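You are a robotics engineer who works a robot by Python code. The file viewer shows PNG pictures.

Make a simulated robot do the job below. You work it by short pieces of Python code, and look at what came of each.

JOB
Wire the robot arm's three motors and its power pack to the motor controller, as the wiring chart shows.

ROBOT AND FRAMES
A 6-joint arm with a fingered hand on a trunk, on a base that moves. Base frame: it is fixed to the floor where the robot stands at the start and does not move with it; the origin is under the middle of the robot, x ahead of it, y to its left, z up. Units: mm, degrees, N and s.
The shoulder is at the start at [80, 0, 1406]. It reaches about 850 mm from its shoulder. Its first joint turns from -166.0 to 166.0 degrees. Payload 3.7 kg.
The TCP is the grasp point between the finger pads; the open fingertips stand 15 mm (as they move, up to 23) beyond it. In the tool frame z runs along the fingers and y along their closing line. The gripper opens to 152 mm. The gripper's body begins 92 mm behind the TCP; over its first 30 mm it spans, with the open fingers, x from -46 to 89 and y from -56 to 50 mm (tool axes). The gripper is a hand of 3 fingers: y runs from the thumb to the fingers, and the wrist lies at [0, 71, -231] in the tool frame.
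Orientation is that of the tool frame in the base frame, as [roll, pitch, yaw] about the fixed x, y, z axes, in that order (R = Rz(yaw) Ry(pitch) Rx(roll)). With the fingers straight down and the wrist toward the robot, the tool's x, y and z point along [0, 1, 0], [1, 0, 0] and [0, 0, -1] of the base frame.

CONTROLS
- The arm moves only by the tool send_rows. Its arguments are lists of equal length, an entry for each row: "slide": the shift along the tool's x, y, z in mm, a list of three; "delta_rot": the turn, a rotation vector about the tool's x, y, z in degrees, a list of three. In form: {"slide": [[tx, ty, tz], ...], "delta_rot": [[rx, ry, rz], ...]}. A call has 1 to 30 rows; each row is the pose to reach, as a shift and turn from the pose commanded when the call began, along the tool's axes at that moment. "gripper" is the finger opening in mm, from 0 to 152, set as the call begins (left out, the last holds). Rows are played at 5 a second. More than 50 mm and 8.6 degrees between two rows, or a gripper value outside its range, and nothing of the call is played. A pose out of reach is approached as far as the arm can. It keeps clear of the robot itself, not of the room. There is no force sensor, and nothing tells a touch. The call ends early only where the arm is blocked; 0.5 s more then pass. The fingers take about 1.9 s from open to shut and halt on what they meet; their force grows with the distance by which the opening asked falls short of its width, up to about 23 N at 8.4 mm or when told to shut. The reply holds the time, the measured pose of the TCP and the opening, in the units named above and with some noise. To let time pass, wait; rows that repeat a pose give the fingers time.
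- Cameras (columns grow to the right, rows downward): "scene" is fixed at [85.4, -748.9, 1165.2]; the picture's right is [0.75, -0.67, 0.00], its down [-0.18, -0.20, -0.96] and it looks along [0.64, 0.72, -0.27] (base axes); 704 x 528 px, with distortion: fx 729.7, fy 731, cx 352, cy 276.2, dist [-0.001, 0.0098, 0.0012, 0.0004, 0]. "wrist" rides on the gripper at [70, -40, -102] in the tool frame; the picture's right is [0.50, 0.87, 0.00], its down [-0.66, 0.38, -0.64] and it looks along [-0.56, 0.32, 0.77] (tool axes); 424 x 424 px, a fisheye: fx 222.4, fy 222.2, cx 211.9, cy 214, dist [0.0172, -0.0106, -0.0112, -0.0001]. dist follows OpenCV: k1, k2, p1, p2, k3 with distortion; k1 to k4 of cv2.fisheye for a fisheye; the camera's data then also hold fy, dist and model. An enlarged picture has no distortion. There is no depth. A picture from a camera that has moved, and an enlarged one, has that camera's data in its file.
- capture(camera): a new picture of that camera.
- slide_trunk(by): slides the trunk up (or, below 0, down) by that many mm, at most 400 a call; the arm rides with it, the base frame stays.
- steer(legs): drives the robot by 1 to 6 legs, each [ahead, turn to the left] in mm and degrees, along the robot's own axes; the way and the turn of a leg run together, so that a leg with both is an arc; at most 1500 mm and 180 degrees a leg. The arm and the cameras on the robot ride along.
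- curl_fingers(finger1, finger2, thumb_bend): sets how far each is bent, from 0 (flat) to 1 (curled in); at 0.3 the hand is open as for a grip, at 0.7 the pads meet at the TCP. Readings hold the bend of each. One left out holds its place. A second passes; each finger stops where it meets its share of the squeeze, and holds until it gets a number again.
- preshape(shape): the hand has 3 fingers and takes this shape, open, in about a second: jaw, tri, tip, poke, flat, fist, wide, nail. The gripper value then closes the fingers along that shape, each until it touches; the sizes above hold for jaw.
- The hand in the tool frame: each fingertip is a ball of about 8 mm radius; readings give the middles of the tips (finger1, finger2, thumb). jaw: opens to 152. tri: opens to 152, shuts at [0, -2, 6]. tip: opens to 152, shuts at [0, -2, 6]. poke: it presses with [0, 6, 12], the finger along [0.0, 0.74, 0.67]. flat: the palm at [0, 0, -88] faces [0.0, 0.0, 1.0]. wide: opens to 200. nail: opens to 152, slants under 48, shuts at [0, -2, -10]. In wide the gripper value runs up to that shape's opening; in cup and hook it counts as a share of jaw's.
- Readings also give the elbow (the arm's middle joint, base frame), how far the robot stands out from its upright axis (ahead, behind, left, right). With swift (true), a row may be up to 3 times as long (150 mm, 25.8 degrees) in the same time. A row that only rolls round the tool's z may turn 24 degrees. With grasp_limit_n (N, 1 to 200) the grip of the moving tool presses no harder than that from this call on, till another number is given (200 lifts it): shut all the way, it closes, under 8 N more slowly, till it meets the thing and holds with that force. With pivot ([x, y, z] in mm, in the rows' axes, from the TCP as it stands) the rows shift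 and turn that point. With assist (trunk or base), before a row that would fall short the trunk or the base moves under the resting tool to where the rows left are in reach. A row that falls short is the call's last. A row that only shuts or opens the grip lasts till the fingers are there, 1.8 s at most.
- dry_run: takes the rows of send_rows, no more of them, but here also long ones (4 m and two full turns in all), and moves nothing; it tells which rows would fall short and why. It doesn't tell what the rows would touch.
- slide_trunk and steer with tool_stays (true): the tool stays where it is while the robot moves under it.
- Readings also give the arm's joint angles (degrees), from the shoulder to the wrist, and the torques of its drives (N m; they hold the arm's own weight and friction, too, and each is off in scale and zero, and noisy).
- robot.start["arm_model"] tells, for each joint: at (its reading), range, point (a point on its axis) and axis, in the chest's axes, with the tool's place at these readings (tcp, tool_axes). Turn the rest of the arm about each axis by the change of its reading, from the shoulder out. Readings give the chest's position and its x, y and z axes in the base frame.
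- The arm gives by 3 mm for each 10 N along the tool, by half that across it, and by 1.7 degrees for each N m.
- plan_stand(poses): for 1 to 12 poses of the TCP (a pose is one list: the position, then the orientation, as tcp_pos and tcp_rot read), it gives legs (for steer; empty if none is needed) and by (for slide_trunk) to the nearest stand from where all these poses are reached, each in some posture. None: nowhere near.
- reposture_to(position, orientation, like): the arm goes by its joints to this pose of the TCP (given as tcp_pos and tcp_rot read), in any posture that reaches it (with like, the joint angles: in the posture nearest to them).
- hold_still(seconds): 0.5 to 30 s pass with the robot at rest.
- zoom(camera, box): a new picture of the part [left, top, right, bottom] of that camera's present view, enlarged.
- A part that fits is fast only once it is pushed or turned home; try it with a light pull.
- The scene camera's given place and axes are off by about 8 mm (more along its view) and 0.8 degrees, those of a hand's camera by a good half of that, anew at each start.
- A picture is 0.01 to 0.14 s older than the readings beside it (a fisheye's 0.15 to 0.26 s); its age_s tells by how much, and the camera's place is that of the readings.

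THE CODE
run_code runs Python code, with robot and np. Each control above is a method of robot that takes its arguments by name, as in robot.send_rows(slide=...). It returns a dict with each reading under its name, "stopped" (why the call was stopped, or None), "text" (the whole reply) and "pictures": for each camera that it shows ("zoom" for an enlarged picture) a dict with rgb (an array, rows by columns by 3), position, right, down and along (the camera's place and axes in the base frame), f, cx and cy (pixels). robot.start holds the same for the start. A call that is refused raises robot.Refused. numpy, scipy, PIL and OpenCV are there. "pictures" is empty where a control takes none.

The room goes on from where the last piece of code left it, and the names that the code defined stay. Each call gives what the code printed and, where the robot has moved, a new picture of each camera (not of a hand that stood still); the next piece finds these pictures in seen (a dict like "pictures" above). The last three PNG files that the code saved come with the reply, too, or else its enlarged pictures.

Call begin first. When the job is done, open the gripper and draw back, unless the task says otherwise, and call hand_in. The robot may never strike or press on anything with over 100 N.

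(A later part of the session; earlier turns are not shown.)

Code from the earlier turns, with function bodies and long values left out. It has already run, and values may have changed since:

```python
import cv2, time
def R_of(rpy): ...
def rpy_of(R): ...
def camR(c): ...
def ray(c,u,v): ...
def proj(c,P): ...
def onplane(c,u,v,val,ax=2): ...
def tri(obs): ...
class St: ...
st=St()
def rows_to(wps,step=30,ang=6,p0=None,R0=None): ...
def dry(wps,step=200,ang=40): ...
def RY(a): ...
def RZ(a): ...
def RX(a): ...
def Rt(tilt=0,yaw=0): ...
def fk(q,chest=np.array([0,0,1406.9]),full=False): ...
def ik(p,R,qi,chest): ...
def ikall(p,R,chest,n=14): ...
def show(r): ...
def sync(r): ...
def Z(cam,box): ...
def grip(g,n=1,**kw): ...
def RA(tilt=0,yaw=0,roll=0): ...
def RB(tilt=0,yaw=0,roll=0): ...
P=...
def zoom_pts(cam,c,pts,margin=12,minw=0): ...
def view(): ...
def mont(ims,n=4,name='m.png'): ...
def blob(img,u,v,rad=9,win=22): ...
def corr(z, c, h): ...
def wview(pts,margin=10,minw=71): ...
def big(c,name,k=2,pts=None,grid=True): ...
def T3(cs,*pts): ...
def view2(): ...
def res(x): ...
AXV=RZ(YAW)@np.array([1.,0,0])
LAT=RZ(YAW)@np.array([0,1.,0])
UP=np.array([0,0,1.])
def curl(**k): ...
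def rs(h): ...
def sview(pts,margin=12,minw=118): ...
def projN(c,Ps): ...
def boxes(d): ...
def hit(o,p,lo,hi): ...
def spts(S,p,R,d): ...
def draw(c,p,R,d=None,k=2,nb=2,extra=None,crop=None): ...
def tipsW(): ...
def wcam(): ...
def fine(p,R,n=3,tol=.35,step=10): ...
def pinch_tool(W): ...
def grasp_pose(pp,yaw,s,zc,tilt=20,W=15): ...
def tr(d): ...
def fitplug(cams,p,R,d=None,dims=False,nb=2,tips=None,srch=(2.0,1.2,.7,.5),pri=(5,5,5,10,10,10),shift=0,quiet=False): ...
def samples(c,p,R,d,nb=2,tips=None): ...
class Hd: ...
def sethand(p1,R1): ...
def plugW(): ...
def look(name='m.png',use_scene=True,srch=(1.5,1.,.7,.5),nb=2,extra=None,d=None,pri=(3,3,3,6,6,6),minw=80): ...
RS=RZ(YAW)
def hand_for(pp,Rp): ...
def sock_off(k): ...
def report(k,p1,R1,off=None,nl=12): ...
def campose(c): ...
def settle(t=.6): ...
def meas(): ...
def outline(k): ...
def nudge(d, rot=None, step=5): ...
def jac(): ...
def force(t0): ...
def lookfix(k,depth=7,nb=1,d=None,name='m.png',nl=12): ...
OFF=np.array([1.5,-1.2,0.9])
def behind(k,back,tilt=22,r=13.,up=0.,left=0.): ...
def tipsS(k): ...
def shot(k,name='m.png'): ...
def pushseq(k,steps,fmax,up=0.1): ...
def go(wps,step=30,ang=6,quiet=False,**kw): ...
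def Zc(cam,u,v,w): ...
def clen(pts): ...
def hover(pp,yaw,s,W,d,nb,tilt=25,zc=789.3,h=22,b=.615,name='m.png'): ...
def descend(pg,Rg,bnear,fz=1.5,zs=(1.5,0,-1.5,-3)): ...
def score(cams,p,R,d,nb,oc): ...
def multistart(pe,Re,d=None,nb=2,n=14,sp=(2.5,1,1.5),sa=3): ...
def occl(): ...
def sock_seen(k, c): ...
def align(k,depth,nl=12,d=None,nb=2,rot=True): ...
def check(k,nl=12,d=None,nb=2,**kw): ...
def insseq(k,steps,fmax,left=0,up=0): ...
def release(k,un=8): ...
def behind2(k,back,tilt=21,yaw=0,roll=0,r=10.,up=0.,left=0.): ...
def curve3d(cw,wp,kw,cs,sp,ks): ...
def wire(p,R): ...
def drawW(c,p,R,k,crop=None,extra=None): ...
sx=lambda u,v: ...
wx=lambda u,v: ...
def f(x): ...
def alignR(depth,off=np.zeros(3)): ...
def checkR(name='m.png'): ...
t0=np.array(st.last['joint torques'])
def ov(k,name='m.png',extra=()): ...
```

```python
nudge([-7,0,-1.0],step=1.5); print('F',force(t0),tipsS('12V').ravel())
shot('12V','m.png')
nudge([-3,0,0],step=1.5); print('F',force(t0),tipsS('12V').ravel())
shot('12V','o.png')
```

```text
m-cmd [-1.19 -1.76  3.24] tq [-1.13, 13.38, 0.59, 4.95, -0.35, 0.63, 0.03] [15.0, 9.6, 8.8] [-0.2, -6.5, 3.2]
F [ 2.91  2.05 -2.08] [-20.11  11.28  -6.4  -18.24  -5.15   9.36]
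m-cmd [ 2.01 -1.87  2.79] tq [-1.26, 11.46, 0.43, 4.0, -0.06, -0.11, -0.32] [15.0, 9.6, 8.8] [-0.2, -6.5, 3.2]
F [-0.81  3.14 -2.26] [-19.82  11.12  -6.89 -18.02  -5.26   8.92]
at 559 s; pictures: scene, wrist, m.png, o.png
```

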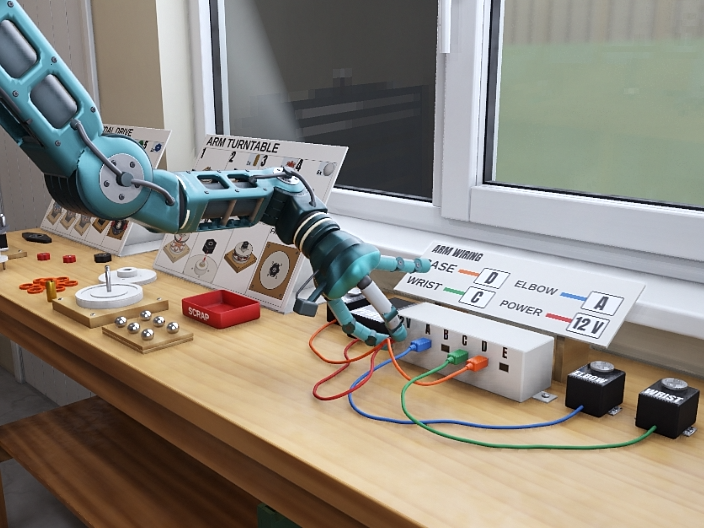

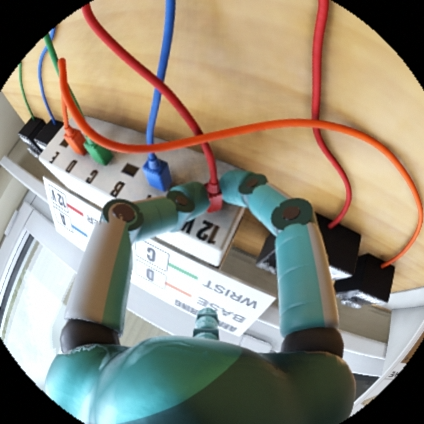

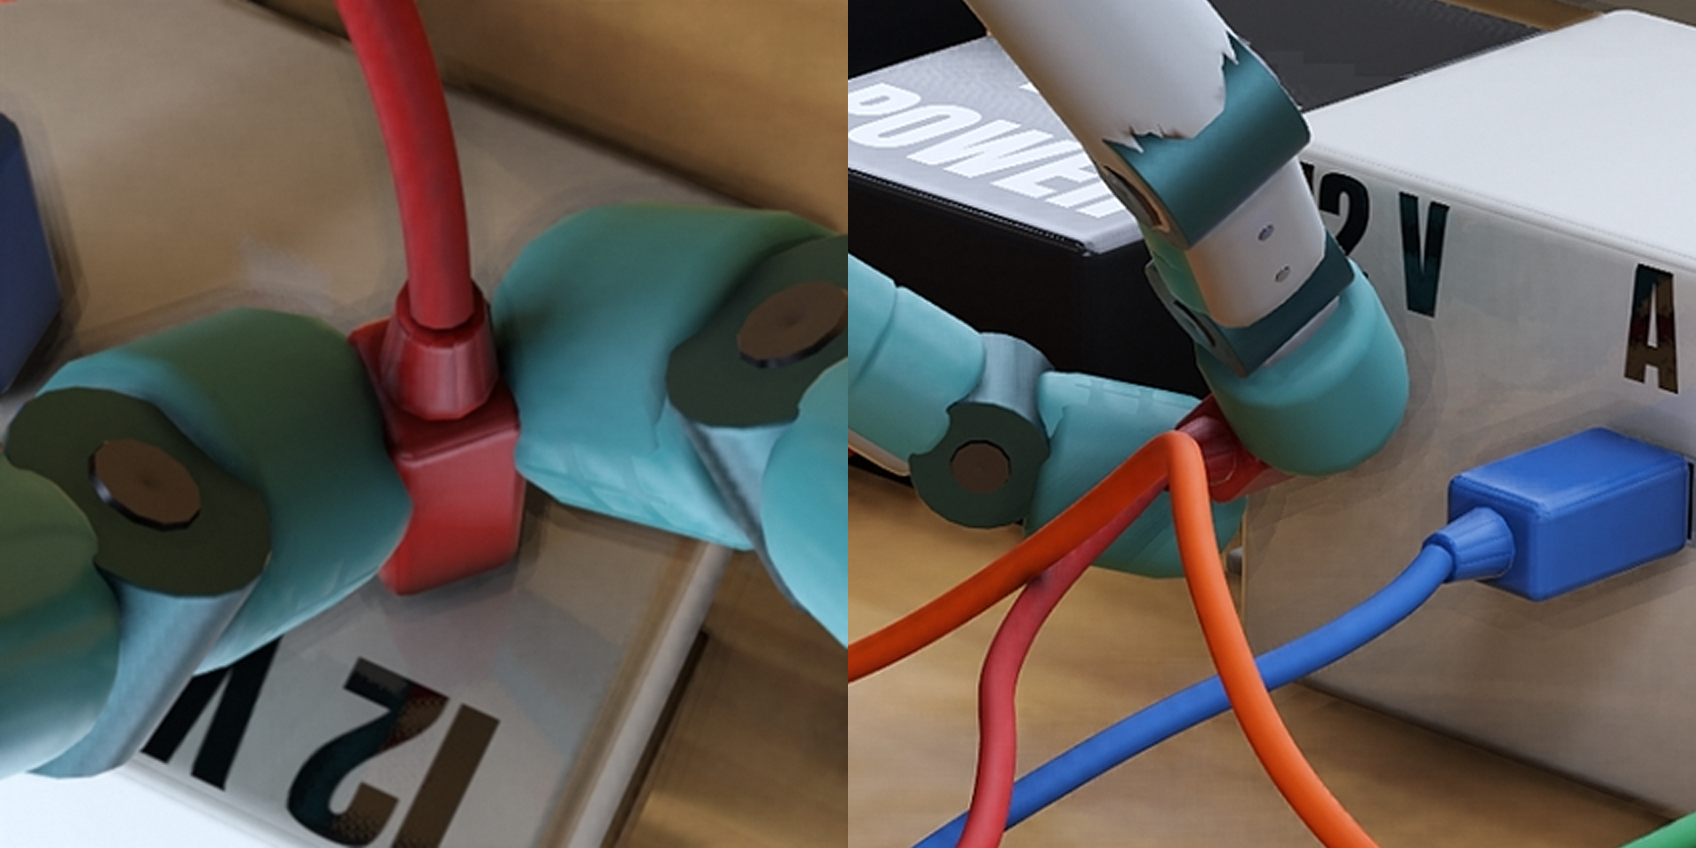

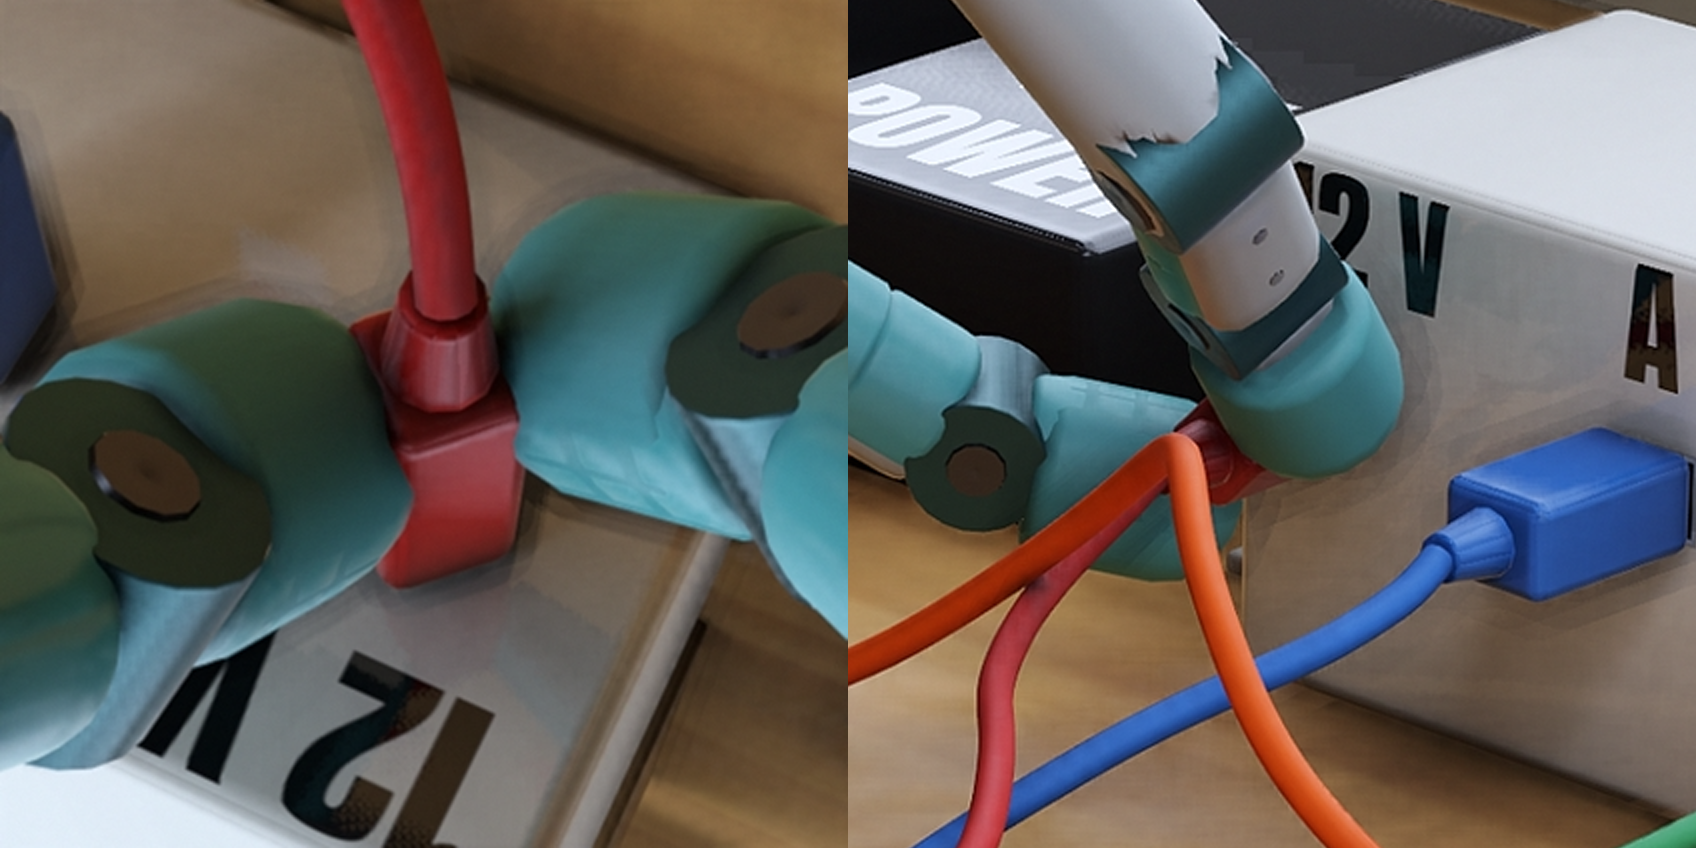

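```python
nudge([-2,-1.5,1.0],step=1.5); print('F',force(t0),tipsS('12V').ravel())
shot('12V','o.png')
nudge([2.5,0,0],step=1.5); print('F',force(t0),tipsS('12V').ravel())
curl(finger1=.665,thumb_bend=.665); settle(.3); print('F',force(t0),tipsS('12V').ravel())
curl(finger1=.64,thumb_bend=.645); settle(.3); print('F',force(t0),tipsS('12V').ravel())
shot('12V','m.png')
```

```text
m-cmd [ 3.46 -1.88  2.36] tq [-0.17, 10.15, 0.33, 3.98, -0.4, -0.85, -0.42] [16.3, 9.0, 9.2] [-0.2, -6.5, 3.2]
F [-4.64  2.01 -0.58] [-21.42   9.36  -7.27 -18.56  -6.77   9.46]
m-cmd [ 1.03 -1.9   2.08] tq [-0.59, 12.46, -0.14, 4.47, -0.61, -0.14, -0.16] [16.3, 9.0, 9.2] [-0.2, -6.5, 3.2]
F [-0.47  1.75 -0.67] [-21.46   9.34  -7.53 -18.49  -6.79   9.19]
{'finger1': 0.665, 'thumb_bend': 0.665} [0.66, 0.0, 0.65] [[12.9, 8.1, 7.9], [-102.0, 60.3, -15.8], [0.3, -14.8, 5.2]] 11.0
Traceback (most recent call last):
  File "code113", line 4, in <module>
    curl(finger1=.665,thumb_bend=.665); settle(.3); print('F',force(t0),tipsS('12V').ravel())
                                        ~~~~~~^^^^
  File "code33", line 5, in settle
    st.last=robot.hold_still(seconds=t); st.m=campose(wcam()); return st.m
            ~~~~~~~~~~~~~~~~^^^^^^^^^^^
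Refused: 0.3 is not a number from 0.5 to 30
at 563 s; pictures: scene, wrist, o.png
```

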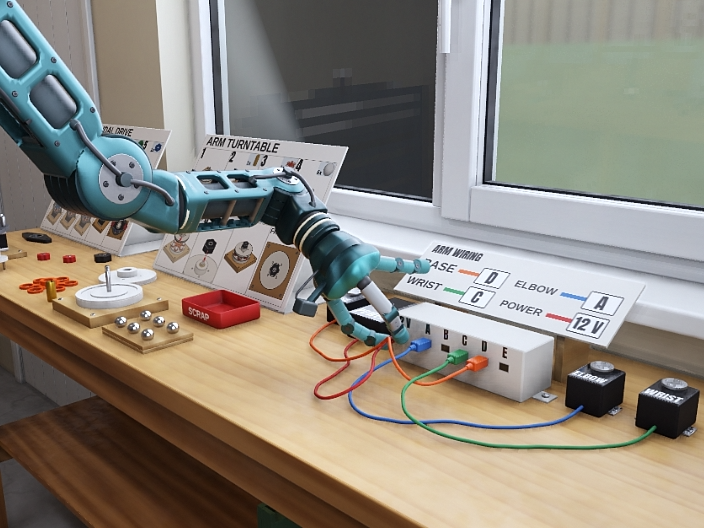

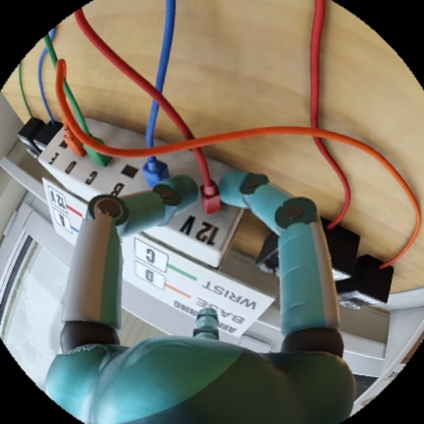

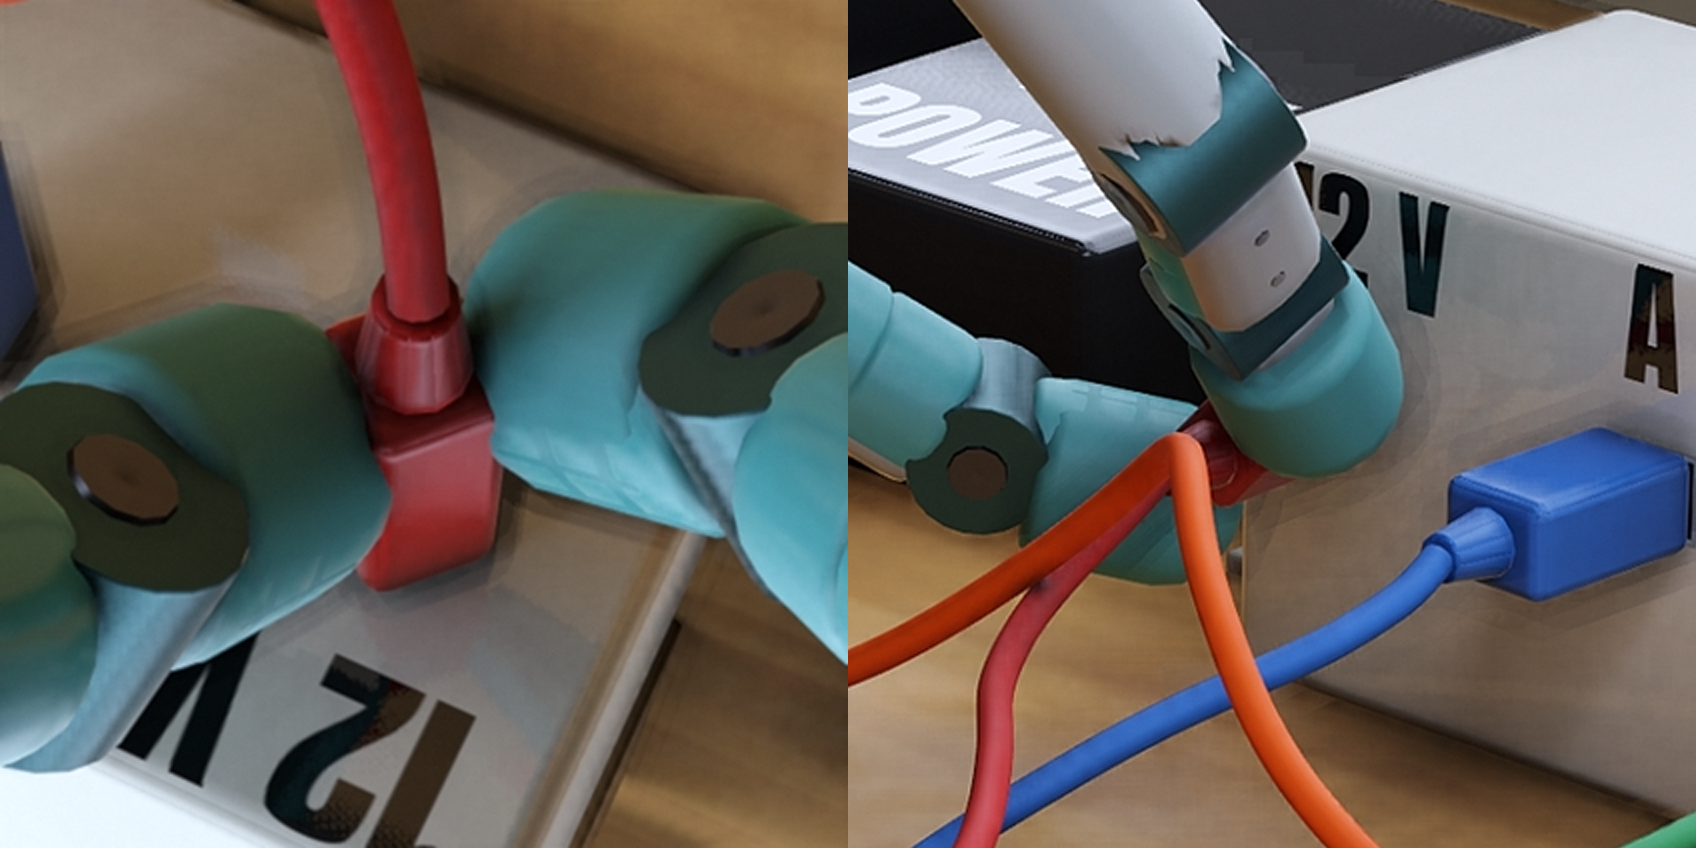

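```python
curl(finger1=.64,thumb_bend=.645); settle(.5); print('F',force(t0),tipsS('12V').ravel())
nudge([-17,0,0],step=4); print('F',force(t0),tipsS('12V').ravel())
shot('12V','m.png')
```

```text
{'finger1': 0.64, 'thumb_bend': 0.645} [0.65, 0.0, 0.64] [[13.8, 8.0, 8.0], [-102.0, 60.3, -15.8], [0.5, -20.8, 5.7]] 16.5
F [-0.52  0.1   0.71] [-23.8   10.87  -3.77 -25.03 -19.58   9.49]
m-cmd [ 0.43 -0.52  2.28] tq [0.44, 12.69, 0.44, 5.28, -1.0, -0.01, 0.11] [16.5, 9.9, 6.9] [0.5, -20.8, 5.7]
F [-0.16 -0.2   0.18] [-39.91  12.43  -5.74 -41.78 -18.79   9.15]
at 567 s; pictures: scene, wrist, m.png
```

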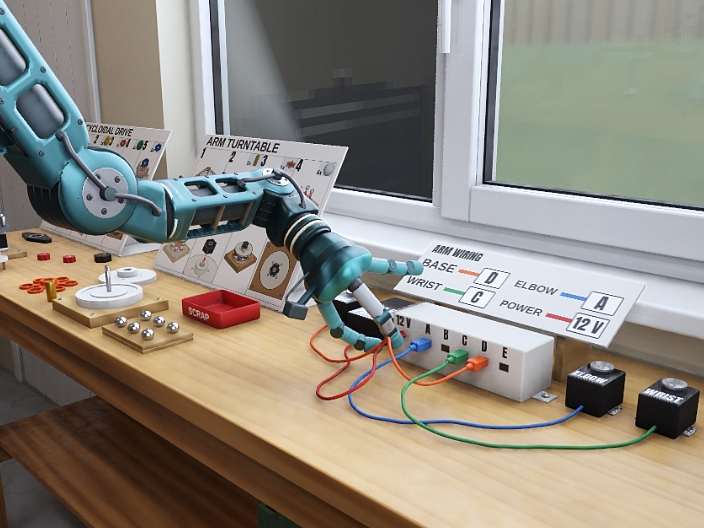

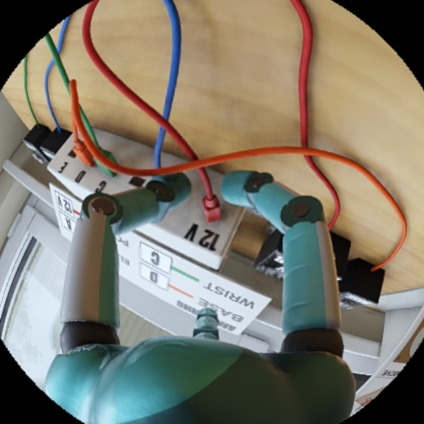

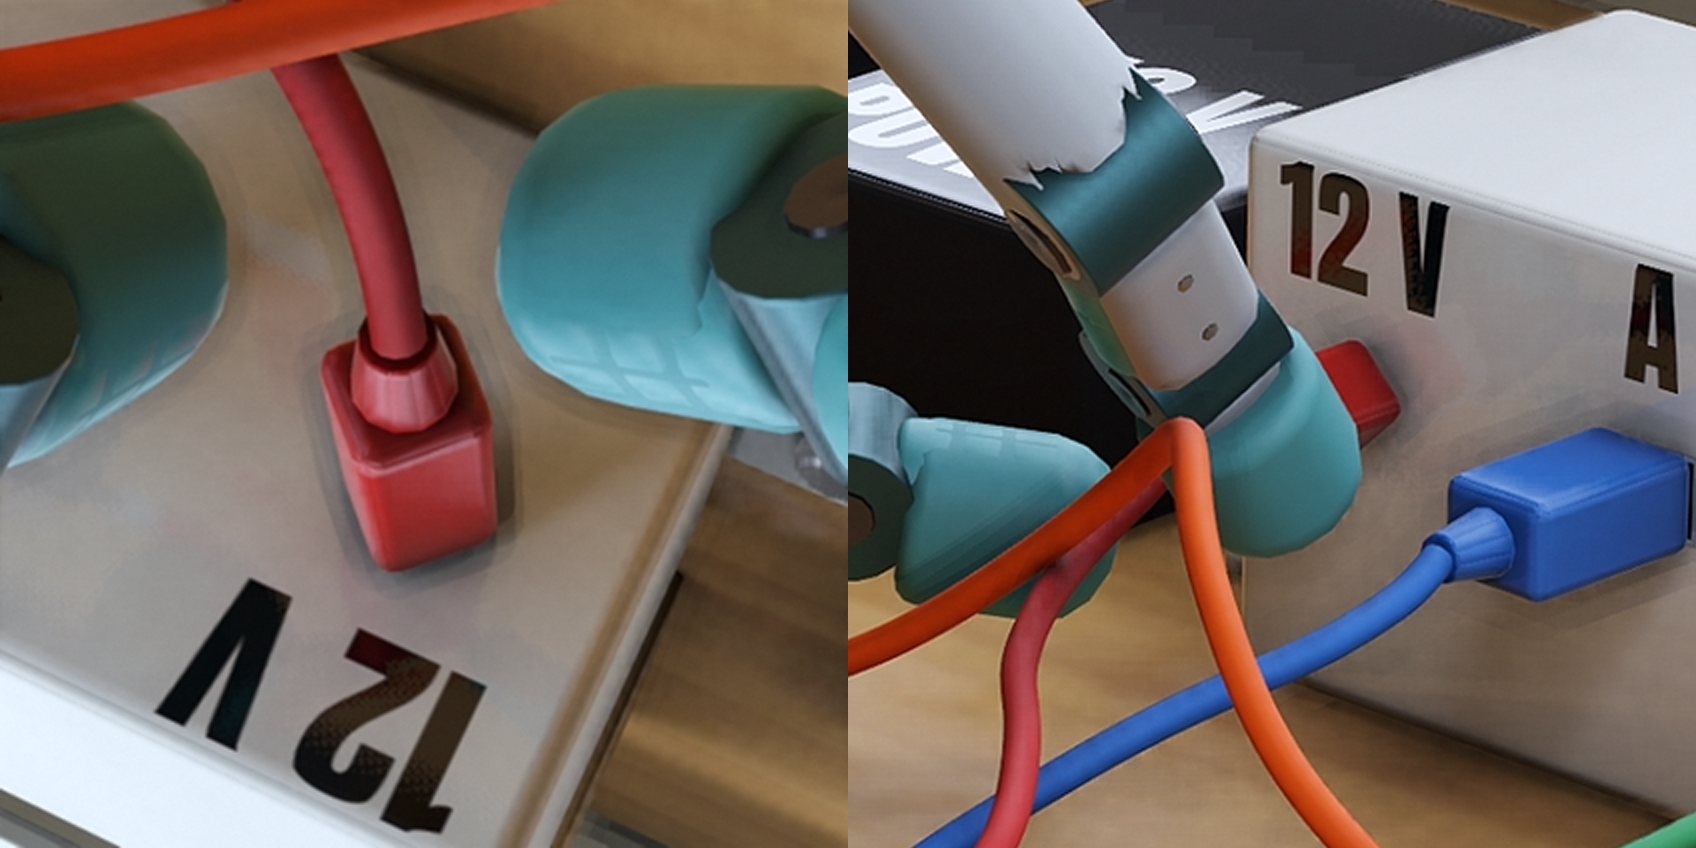

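```python
p=st.p+RS@np.array([-2,14,32.]); print(dry([(p,st.R)],8,5))
go((p,st.R),step=6,ang=5,quiet=True); settle(); print('F',force(t0),tipsS('12V').ravel())
c=sview([P['12V']-AXV*30,P['D']-AXV*30,P['12V'],P['D']]); big(c,'s.png',2)
shot('A','m.png')
```

```text
every row is in reach
fingertips at the last pose, as now bent (base frame): [[728.0, -70.0, 846.0], [830.0, -46.0, 926.0], [729.0, -101.0, 861.0]]
F [ 0.32  0.17 -0.91] [-41.58  25.6   26.35 -43.48  -5.65  41.19]
at 569 s; pictures: scene, wrist, s.png, m.png
```

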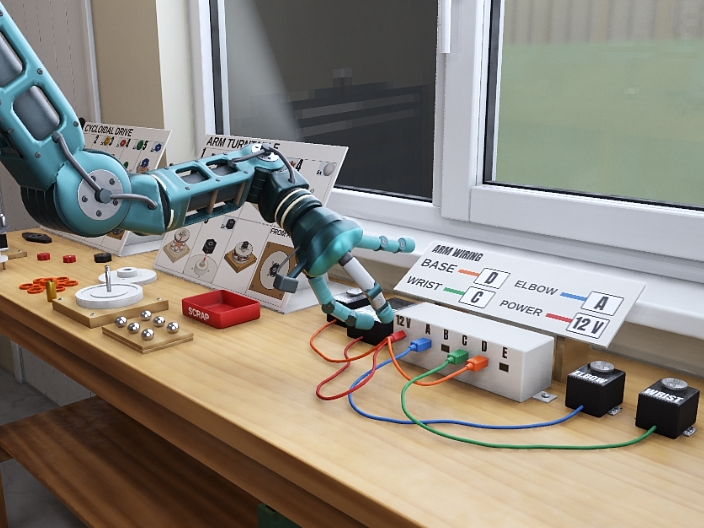

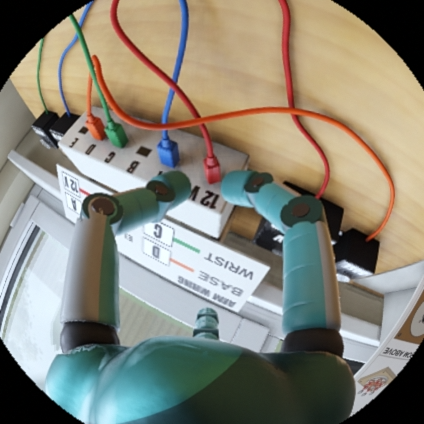

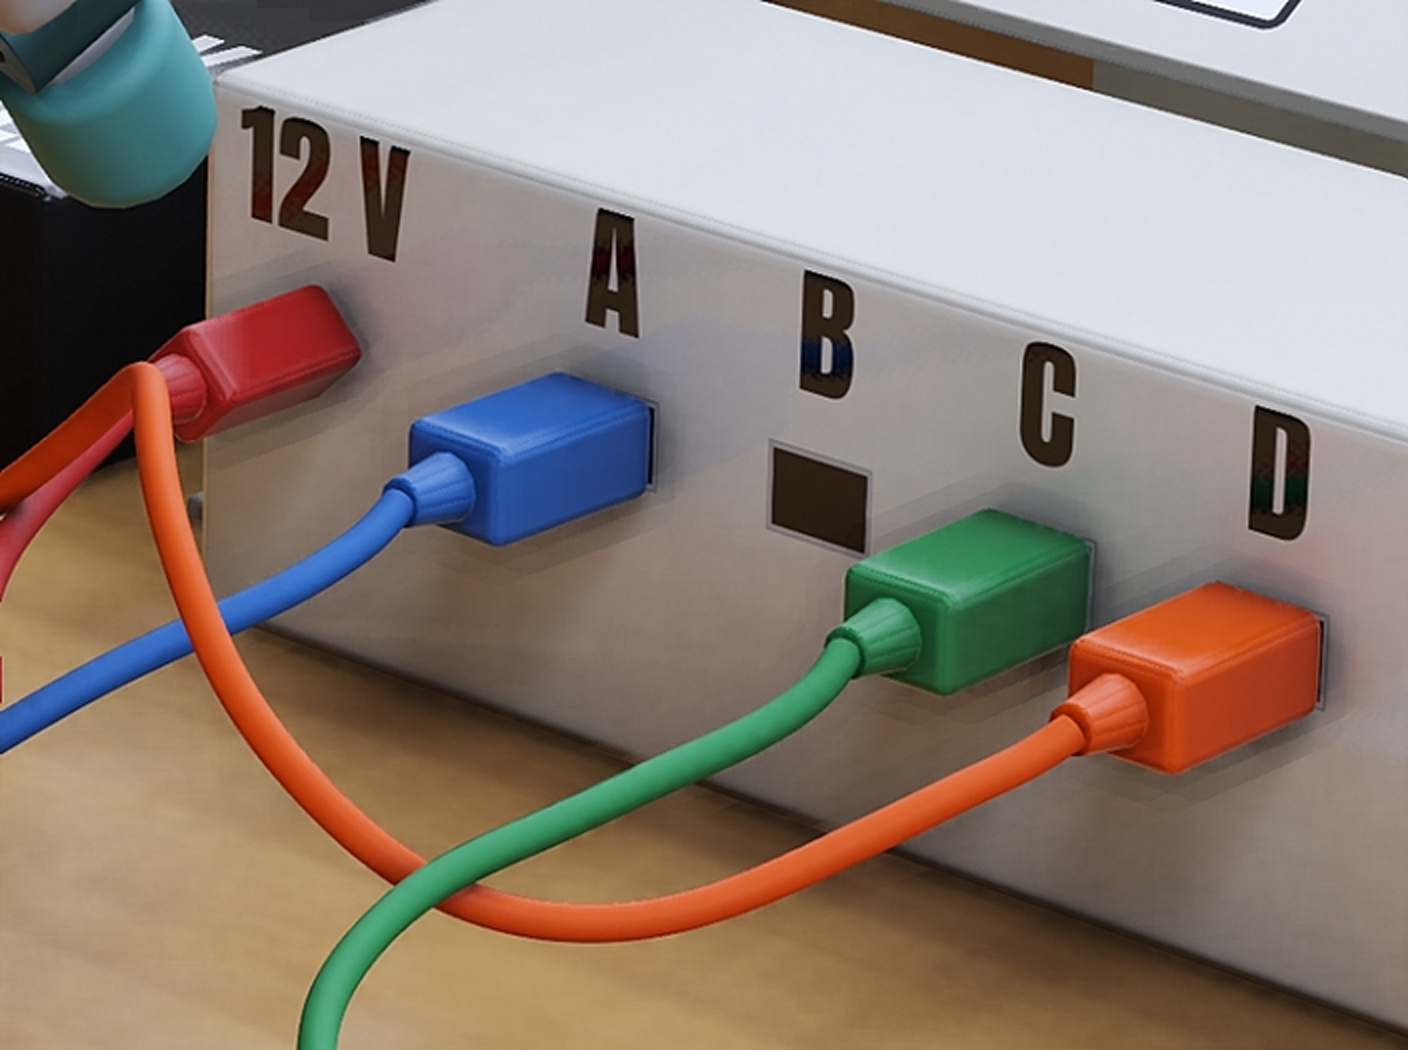

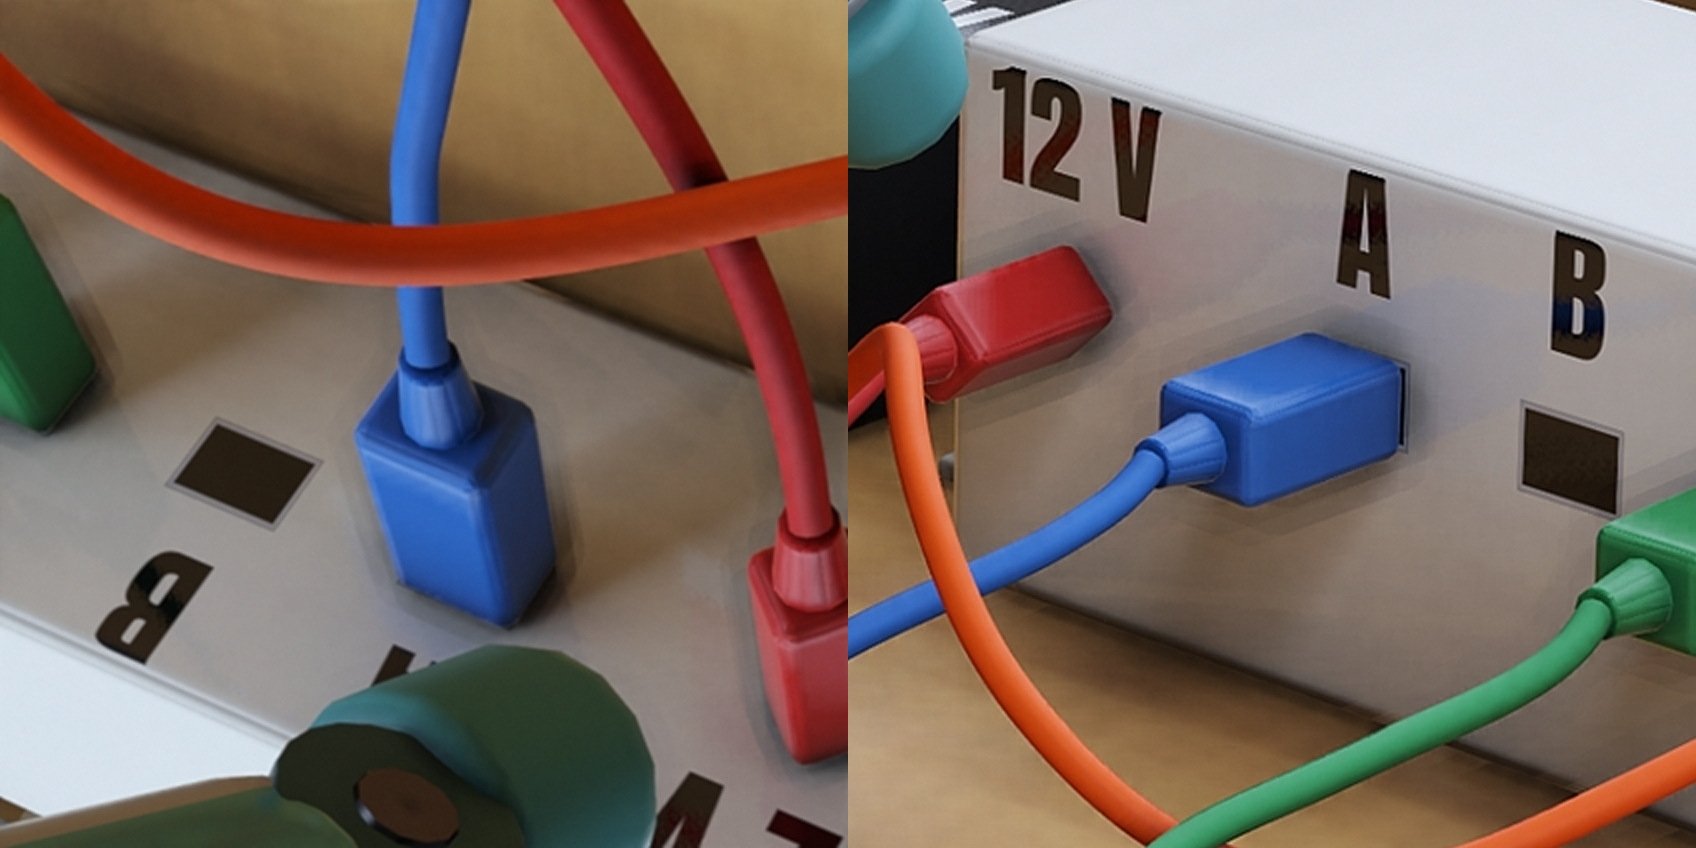

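```python
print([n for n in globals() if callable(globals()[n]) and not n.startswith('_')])
cw=wview([P['A']-AXV*60+LAT*70,P['A']-AXV*60-LAT*100,P['A']-AXV*120,P['A']],minw=150)
cs_=sview([P['12V']-AXV*110-UP*40,P['D']-AXV*110-UP*40,P['12V'],P['D']])
def cmask(rgb,name):
    h=cv2.cvtColor(rgb,cv2.COLOR_RGB2HSV).astype(int); H_,S_,V_=h[...,0],h[...,1],h[...,2]
    if name=='orange': return (H_>=3)&(H_<=12)&(S_>175)&(V_>110)
    if name=='red': return ((H_>=172)|(H_<=2))&(S_>140)&(V_>70)
    if name=='blue': return (H_>=102)&(H_<=118)&(S_>130)&(V_>70)
    if name=='green': return (H_>=60)&(H_<=80)&(S_>110)&(V_>50)
g=np.stack(np.meshgrid(np.arange(-130,-20,1.5),np.arange(-130,90,1.5),np.arange(-40,30,1.5),indexing='ij'),-1).reshape(-1,3)
Wp=P['A']+g@RS.T
def inm(c,m,W):
    u=np.round(projN(c,W)).astype(int); ok=(u[:,0]>=0)&(u[:,1]>=0)&(u[:,0]<m.shape[1])&(u[:,1]<m.shape[0]); o=np.zeros(len(W),bool); o[ok]=m[u[ok,1],u[ok,0]]; return o
import matplotlib
```

```text
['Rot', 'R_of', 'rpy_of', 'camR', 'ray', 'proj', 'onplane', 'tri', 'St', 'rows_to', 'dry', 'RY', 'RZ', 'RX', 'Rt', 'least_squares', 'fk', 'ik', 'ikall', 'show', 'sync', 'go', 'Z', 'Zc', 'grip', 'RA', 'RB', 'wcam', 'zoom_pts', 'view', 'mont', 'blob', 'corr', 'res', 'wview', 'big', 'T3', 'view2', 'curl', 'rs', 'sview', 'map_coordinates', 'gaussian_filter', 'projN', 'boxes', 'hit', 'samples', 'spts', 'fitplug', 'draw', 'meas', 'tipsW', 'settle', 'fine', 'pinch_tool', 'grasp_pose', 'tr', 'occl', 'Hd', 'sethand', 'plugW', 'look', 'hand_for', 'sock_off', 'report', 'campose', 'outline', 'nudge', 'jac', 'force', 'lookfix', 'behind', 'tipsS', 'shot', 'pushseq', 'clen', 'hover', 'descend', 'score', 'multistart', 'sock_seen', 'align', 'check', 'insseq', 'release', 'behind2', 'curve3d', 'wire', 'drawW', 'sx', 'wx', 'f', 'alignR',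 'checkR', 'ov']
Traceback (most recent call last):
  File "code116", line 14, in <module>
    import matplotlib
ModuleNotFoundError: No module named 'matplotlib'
at 569 s; pictures: 1525_zoom.png, 1526_zoom.png
```

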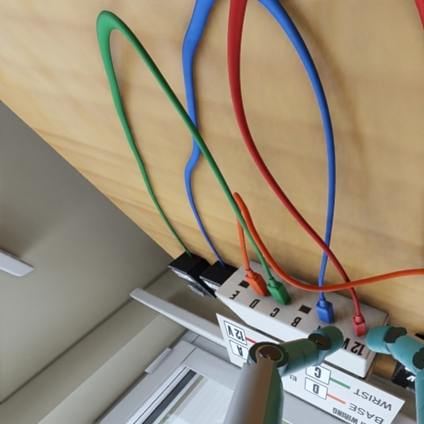

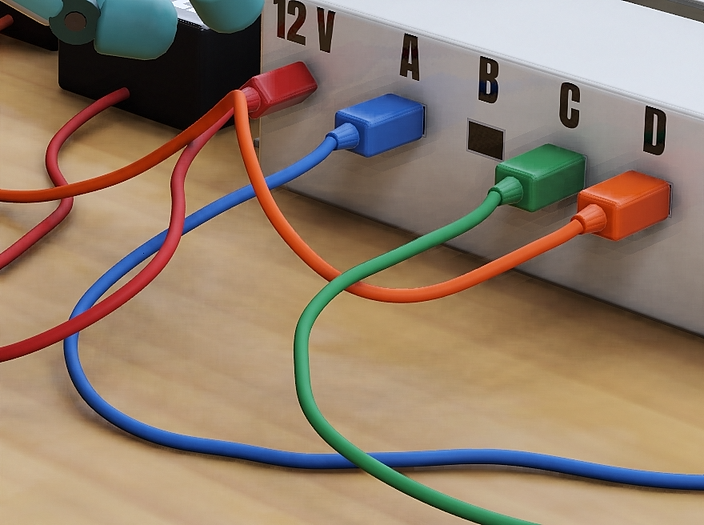

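```python
C3={}
for n in ('orange','red','blue','green'):
    m=inm(cw,cmask(cw['rgb'],n),Wp)&inm(cs_,cmask(cs_['rgb'],n),Wp); C3[n]=g[m]
    print(n,m.sum())
o=C3['orange']
for y in range(-100,80,10):
    q=o[abs(o[:,1]-y)<1.6]
    if len(q): print('orange y',y,np.round(np.percentile(q[:,0],[0,50,100]),0),np.round(np.percentile(q[:,2],[0,50,100]),0))
for n in ('red','blue','green'):
  o=C3[n]
  for x in range(-30,-110,-10):
    q=o[abs(o[:,0]-x)<1.6]
    if len(q): print(n,'x',x,np.round(np.percentile(q[:,1],[0,50,100]),0),np.round(np.percentile(q[:,2],[0,50,100]),0))
```

```text
orange 1733
red 476
blue 819
green 531
orange y -100 [-26. -22. -20.] [-2.  0.  4.]
orange y -90 [-42. -26. -20.] [-2.  0.  6.]
orange y -80 [-70. -66. -22.] [-10.  -8.   4.]
orange y -70 [-91. -52. -20.] [-18. -16. -12.]
orange y -60 [-97. -92. -88.] [-13. -10.  -8.]
orange y -50 [-102. -100.  -98.] [-4. -2. -1.]
orange y -40 [-106. -103. -100.] [2. 5. 6.]
orange y -30 [-103. -102.  -98.] [10. 11. 14.]
orange y -20 [-100.  -97.  -94.] [18. 20. 29.]
orange y -10 [-118. -102.  -84.] [24. 26. 29.]
orange y 0 [-82. -80. -79.] [28. 28. 28.]
orange y 10 [-70. -68. -46.] [-30.  20.  23.]
orange y 20 [-67. -48. -26.] [-40. -10.  16.]
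orange y 30 [-78. -64. -61.] [2. 4. 6.]
orange y 40 [-67. -64. -56.] [-13.  -4.  -2.]
orange y 50 [-68. -66. -62.] [-14. -12. -10.]
orange y 60 [-70. -67. -64.] [-20. -18. -16.]
orange y 70 [-85. -70. -67.] [-25. -24.  -2.]
red x -30 [38. 39. 40.] [0. 3. 8.]
red x -40 [38. 38. 40.] [-1.  0.  0.]
red x -50 [34. 35. 36.] [-1. -1.  0.]
red x -70 [24. 26. 28.] [-1.  0.  2.]
red x -80 [18. 20. 22.] [-1.  0.  0.]
red x -90 [10. 12. 40.] [-1.  2. 20.]
red x -100 [-1.  4. 35.] [ 0.  4. 22.]
blue x -30 [-2.  0.  4.] [-1.  4. 10.]
blue x -40 [0. 0. 0.] [0. 1. 2.]
blue x -50 [-1.  0.  2.] [-6. -4. -2.]
blue x -60 [2. 4. 4.] [-7. -6. -6.]
blue x -70 [5. 6. 8.] [-10.  -8.  -7.]
blue x -80 [10. 10. 10.] [-12. -12. -12.]
blue x -90 [-56. -24.  10.] [-14.   8.  29.]
blue x -100 [-126. -118.   12.] [-38. -37.  29.]
green x -30 [-67. -61. -56.] [-2.  0.  8.]
green x -40 [-62. -62. -61.] [-2. -1.  0.]
green x -50 [-62. -62. -61.] [-4. -2. -1.]
green x -80 [-62. -62. -62.] [-4. -4. -4.]
green x -90 [-62. -61. -60.] [-4. -4. -4.]
green x -100 [-102.  -62.  -60.] [-6. -4. 22.]
at 569 s; pictures: none, as the robot has not moved
```

```python
c=wcam(); p,R=meas()
def totool(u,n,off):
    d=ray(c,u); d=d[1] if isinstance(d,tuple) else d
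    o=R.T@(np.array(c['position'])-p); d=R.T@d; n=np.array(n,float); t=(off-o@n)/(d@n); return o+t*d-off*n
n1=[.5,-.866,0]; nt=[1,0,0]
f1d=totool((256,181),n1,8); f1m=totool((301,210),n1,9); thd=totool((162,190),nt,8); thm=totool((101,203),nt,9)
print(f1d,f1m,thd,thm,st.last['fingertips'])
def chain(r):
    # rough finger centre lines in tool frame for tip radius r
    e1=np.array([.866,.5,0]); et=np.array([0,-1.,0]); out=[]
    for e,dj,mj,tip in ((e1,f1d,f1m,np.array(st.last['fingertips'][0])),(et,thd,thm,np.array(st.last['fingertips'][2]))):
        dr=r-tip@e; pts=[tip+e*dr,dj+e*dr*.75,mj+e*dr*.45,np.array([0,0,-95.])+e*40]
        for a,b in zip(pts[:-1],pts[1:]): out+= [a+(b-a)*t for t in np.linspace(0,1,8)]
    return np.array(out)
oc=np.array([[-66,50,-12],[-64,40,-4],[-64,30,4],[-66,20,13],[-69,10,21],[-80,0,26],[-90,-10,25],[-97,-20,20],[-102,-30,11],[-103,-40,5],[-100,-50,-2],[-92,-60,-10],[-80,-72,-12],[-66,-80,-8],[-67,60,-18],[-70,70,-24]],float)
oc=np.vstack([oc[i]+(oc[i+1]-oc[i])*t for i in range(13) for t in (0,.33,.66)])
rc=np.array([[x,y,0] for x,y in ((-5,43),(-12,42),(-18,41),(-24,40),(-30,39),(-35,38.5),(-40,38),(-45,37),(-50,35),(-55,33),(-60,31),(-65,28),(-70,26),(-80,20))],float)
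gc=np.array([[x,-61,0 if x>-40 else -3] for x in range(-5,-100,-5)],float)
def clear(pose,r):
    W=(pose[0]+OFF+chain(r)@pose[1].T-P['A'])@RS
    return [round(float(np.linalg.norm(W[:,None]-q[None],axis=2).min()-10.5-rr),1) for q,rr in ((oc,2),(rc[:4],6.5),(rc[4:],2.5),(gc[:5],8),(gc[5:],2.5))]
for tilt in (21,28,35,42):
  for roll in (0,15,30):
    print(tilt,roll,'A',clear(behind2('A',40,tilt=tilt,roll=roll,r=13),16),clear(behind2('A',30,tilt=tilt,roll=roll,r=13),11),'D',clear(behind2('D',40,tilt=tilt,roll=roll,r=13),16),clear(behind2('D',30,tilt=tilt,roll=roll,r=13),11))
```

```text
Traceback (most recent call last):
  File "code118", line 6, in <module>
    f1d=totool((256,181),n1,8); f1m=totool((301,210),n1,9); thd=totool((162,190),nt,8); thm=totool((101,203),nt,9)
  File "code118", line 3, in totool
    d=ray(c,u); d=d[1] if isinstance(d,tuple) else d
TypeError: ray() missing 1 required positional argument: 'v'
at 569 s; pictures: none, as the robot has not moved
```

```python
c=wcam(); p,R=meas()
def totool(u,n,off):
    d=ray(c,*u); d=d[1] if isinstance(d,tuple) else d
    o=R.T@(np.array(c['position'])-p); d=R.T@d; n=np.array(n,float); t=(off-o@n)/(d@n); return o+t*d-off*n
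n1=[.5,-.866,0]; nt=[1,0,0]
f1d=totool((256,181),n1,8); f1m=totool((301,210),n1,9); thd=totool((162,190),nt,8); thm=totool((101,203),nt,9)
print(f1d,f1m,thd,thm,st.last['fingertips'])
TIP0=np.array(st.last['fingertips'])
def chain(r):
    e1=np.array([.866,.5,0]); et=np.array([0,-1.,0]); out=[]
    for e,dj,mj,tip in ((e1,f1d,f1m,TIP0[0]),(et,thd,thm,TIP0[2])):
        dr=r-tip@e; pts=[tip+e*dr,dj+e*dr*.75,mj+e*dr*.45,np.array([0,0,-95.])+e*40]
        for a,b in zip(pts[:-1],pts[1:]): out+= [a+(b-a)*t for t in np.linspace(0,1,8)]
    return np.array(out)
oc=np.array([[-66,50,-12],[-64,40,-4],[-64,30,4],[-66,20,13],[-69,10,21],[-80,0,26],[-90,-10,25],[-97,-20,20],[-102,-30,11],[-103,-40,5],[-100,-50,-2],[-92,-60,-10],[-80,-72,-12],[-66,-80,-8],[-67,60,-18],[-70,70,-24]],float)
oc=np.vstack([oc[i]+(oc[i+1]-oc[i])*t for i in range(13) for t in (0,.33,.66)])
rc=np.array([[x,y,0] for x,y in ((-5,43),(-12,42),(-18,41),(-24,40),(-30,39),(-35,38.5),(-40,38),(-45,37),(-50,35),(-55,33),(-60,31),(-65,28),(-70,26),(-80,20))],float)
gc=np.array([[x,-61,0 if x>-40 else -3] for x in range(-5,-100,-5)],float)
def clear(pose,r):
    W=(pose[0]+OFF+chain(r)@pose[1].T-P['A'])@RS
    return [round(float(np.linalg.norm(W[:,None]-q[None],axis=2).min()-10.5-rr),1) for q,rr in ((oc,2),(rc[:4],6.5),(rc[4:],2.5),(gc[:5],8),(gc[5:],2.5))]
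for tilt in (21,28,35,42):
  for roll in (0,15,30,-15,-30):
    print(tilt,roll,'A',clear(behind2('A',40,tilt=tilt,roll=roll,r=13),16),clear(behind2('A',30,tilt=tilt,roll=roll,r=13),11),'D',clear(behind2('D',40,tilt=tilt,roll=roll,r=13),16),clear(behind2('D',30,tilt=tilt,roll=roll,r=13),11))
```

```text
[26.43 15.26 -6.25] [ 38.51  22.23 -39.35] [ -0.   -31.93 -15.52] [  0.   -53.28 -40.57] [[16.5, 9.9, 6.9], [-102.0, 60.3, -15.8], [0.5, -20.8, 5.7]]
21 0 A [-0.6, 13.5, -0.2, 30.3, 27.1] [8.6, 9.2, 6.2, 28.6, 29.2] D [15.8, 91.2, 69.1, 3.3, -1.4] [24.7, 90.1, 73.0, -1.6, -0.3]
21 15 A [1.0, 14.2, 5.9, 27.1, 14.9] [10.3, 12.4, 11.6, 21.9, 16.6] D [18.3, 96.1, 80.1, 3.4, 2.7] [27.0, 97.0, 85.2, 0.6, 4.2]
21 30 A [2.8, 15.5, 11.0, 24.2, 0.3] [11.4, 15.0, 16.8, 16.8, 2.2] D [20.5, 101.0, 86.5, 4.8, 5.1] [29.2, 101.9, 93.2, 2.6, 7.7]
21 -15 A [-3.6, 13.2, -5.8, 32.3, 34.5] [6.1, 6.6, -0.1, 33.0, 37.3] D [13.4, 82.7, 57.1, 4.1, -7.0] [22.6, 79.9, 61.4, -3.2, -4.6]
21 -30 A [-6.9, 14.2, -11.1, 33.7, 36.9] [2.7, 5.8, -7.6, 35.1, 40.4] D [10.8, 75.3, 45.9, 5.8, -11.8] [17.1, 71.4, 48.5, -2.9, -8.7]
28 0 A [-3.2, 13.5, -1.4, 30.5, 24.7] [5.3, 9.4, 4.8, 28.8, 26.7] D [14.6, 91.5, 67.0, 3.2, -2.3] [23.1, 90.3, 70.4, -1.4, -0.7]
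28 15 A [-0.9, 14.1, 4.7, 28.2, 11.7] [7.2, 12.3, 10.3, 23.2, 13.4] D [17.4, 95.8, 78.2, 3.3, 2.3] [25.4, 96.7, 82.4, 0.6, 3.7]
28 30 A [0.5, 15.4, 10.2, 26.6, -2.0] [8.0, 15.0, 15.8, 19.6, 0.1] D [19.9, 100.5, 85.3, 4.6, 5.0] [27.8, 101.3, 91.6, 2.7, 7.6]
28 -15 A [-6.4, 13.7, -6.8, 32.2, 34.0] [2.6, 7.4, -1.9, 32.9, 36.8] D [11.9, 84.7, 56.3, 4.2, -7.5] [20.5, 81.5, 59.9, -2.6, -4.7]
28 -30 A [-9.8, 15.1, -11.1, 33.6, 36.8] [-1.2, 7.5, -9.5, 35.2, 40.5] D [6.2, 79.1, 46.2, 6.2, -11.7] [11.8, 74.8, 47.4, -1.8, -9.5]
35 0 A [-5.6, 13.6, -2.5, 30.8, 21.3] [1.9, 9.6, 3.2, 29.0, 23.1] D [13.3, 91.8, 65.1, 3.0, -3.3] [21.0, 90.5, 68.1, -1.3, -1.0]
35 15 A [-3.4, 13.9, 3.2, 29.2, 8.2] [4.0, 12.2, 9.0, 24.5, 10.0] D [16.3, 95.4, 75.9, 3.2, 1.8] [23.7, 96.3, 79.2, 0.6, 3.1]
35 30 A [-1.5, 15.3, 9.1, 28.7, -2.7] [4.9, 14.9, 14.3, 22.1, -0.9] D [19.1, 99.7, 83.9, 4.5, 4.9] [26.3, 100.6, 89.3, 2.8, 7.2]
35 -15 A [-8.8, 14.1, -8.4, 32.1, 32.5] [-1.4, 8.2, -3.6, 32.7, 34.7] D [10.5, 86.7, 55.9, 4.2, -8.2] [18.1, 83.2, 58.8, -2.0, -5.4]
35 -30 A [-9.7, 15.9, -9.5, 33.4, 36.6] [-5.5, 8.9, -10.3, 35.2, 40.2] D [2.4, 82.7, 47.5, 6.3, -11.4] [6.9, 78.5, 47.4, -0.8, -11.0]
42 0 A [-8.3, 13.6, -4.3, 30.9, 17.0] [-1.6, 9.7, 1.1, 29.1, 18.7] D [12.0, 92.1, 63.4, 2.9, -4.6] [18.6, 90.6, 66.1, -1.2, -1.5]
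42 15 A [-5.3, 13.8, 1.7, 30.1, 4.8] [0.8, 12.0, 7.5, 25.7, 6.9] D [15.0, 95.0, 73.3, 3.0, 0.9] [21.7, 95.8, 75.9, 0.5, 2.5]
42 30 A [-3.5, 15.2, 7.7, 30.5, -1.6] [2.0, 14.8, 12.8, 24.5, 0.1] D [18.1, 98.9, 82.0, 4.3, 4.8] [24.5, 99.8, 86.3, 2.8, 6.6]
42 -15 A [-9.8, 14.3, -9.9, 32.0, 29.2] [-5.3, 8.9, -6.1, 32.5, 31.0] D [8.9, 88.6, 56.1, 4.1, -9.0] [15.5, 85.0, 58.1, -1.5, -6.4]
42 -30 A [-6.9, 16.4, -7.1, 33.3, 36.5] [-9.9, 10.2, -10.1, 35.2, 39.7] D [-1.2, 86.3, 49.8, 6.3, -9.7] [3.0, 81.9, 48.7, -0.1, -11.3]
at 569 s; pictures: none, as the robot has not moved
```

```python
curl(finger1=.66,thumb_bend=.66)
w1=behind2('12V',38,tilt=24,roll=-8,r=16,up=42,left=0)
w2=behind2('A',38,tilt=21,roll=8,r=16,up=38)
w3=behind2('A',38,tilt=21,roll=8,r=16,up=16)
print(dry([w1,w2,w3],12,6))
print([clear(w,16) for w in (w1,w2,w3,behind2('A',38,tilt=21,roll=8,r=16,up=0))])
go([w1,w2,w3],step=8,ang=4,quiet=True); settle(); t0=np.array(st.last['joint torques']); print(tipsS('A'))
ov('A','o.png'); shot('A','m.png')
```

```text
{'finger1': 0.66, 'thumb_bend': 0.66} [0.66, 0.0, 0.66] [[13.7, 7.9, 7.2], [-102.0, 60.3, -15.8], [-0.4, -16.4, 5.9]] 13.0
every row is in reach
fingertips at the last pose, as now bent (base frame): [[735.0, -125.0, 838.0], [846.0, -142.0, 902.0], [736.0, -152.0, 835.0]]
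[[29.7, 27.9, 30.5, 83.0, 87.7], [23.8, 31.9, 33.1, 42.8, 46.9], [11.2, 17.0, 16.1, 32.1, 34.1], [3.4, 12.0, 4.6, 26.8, 21.3]]
[[-39.4   13.71  17.82]
 [-39.77 -14.27  15.03]]
at 574 s; pictures: scene, wrist, o.png, m.png
```

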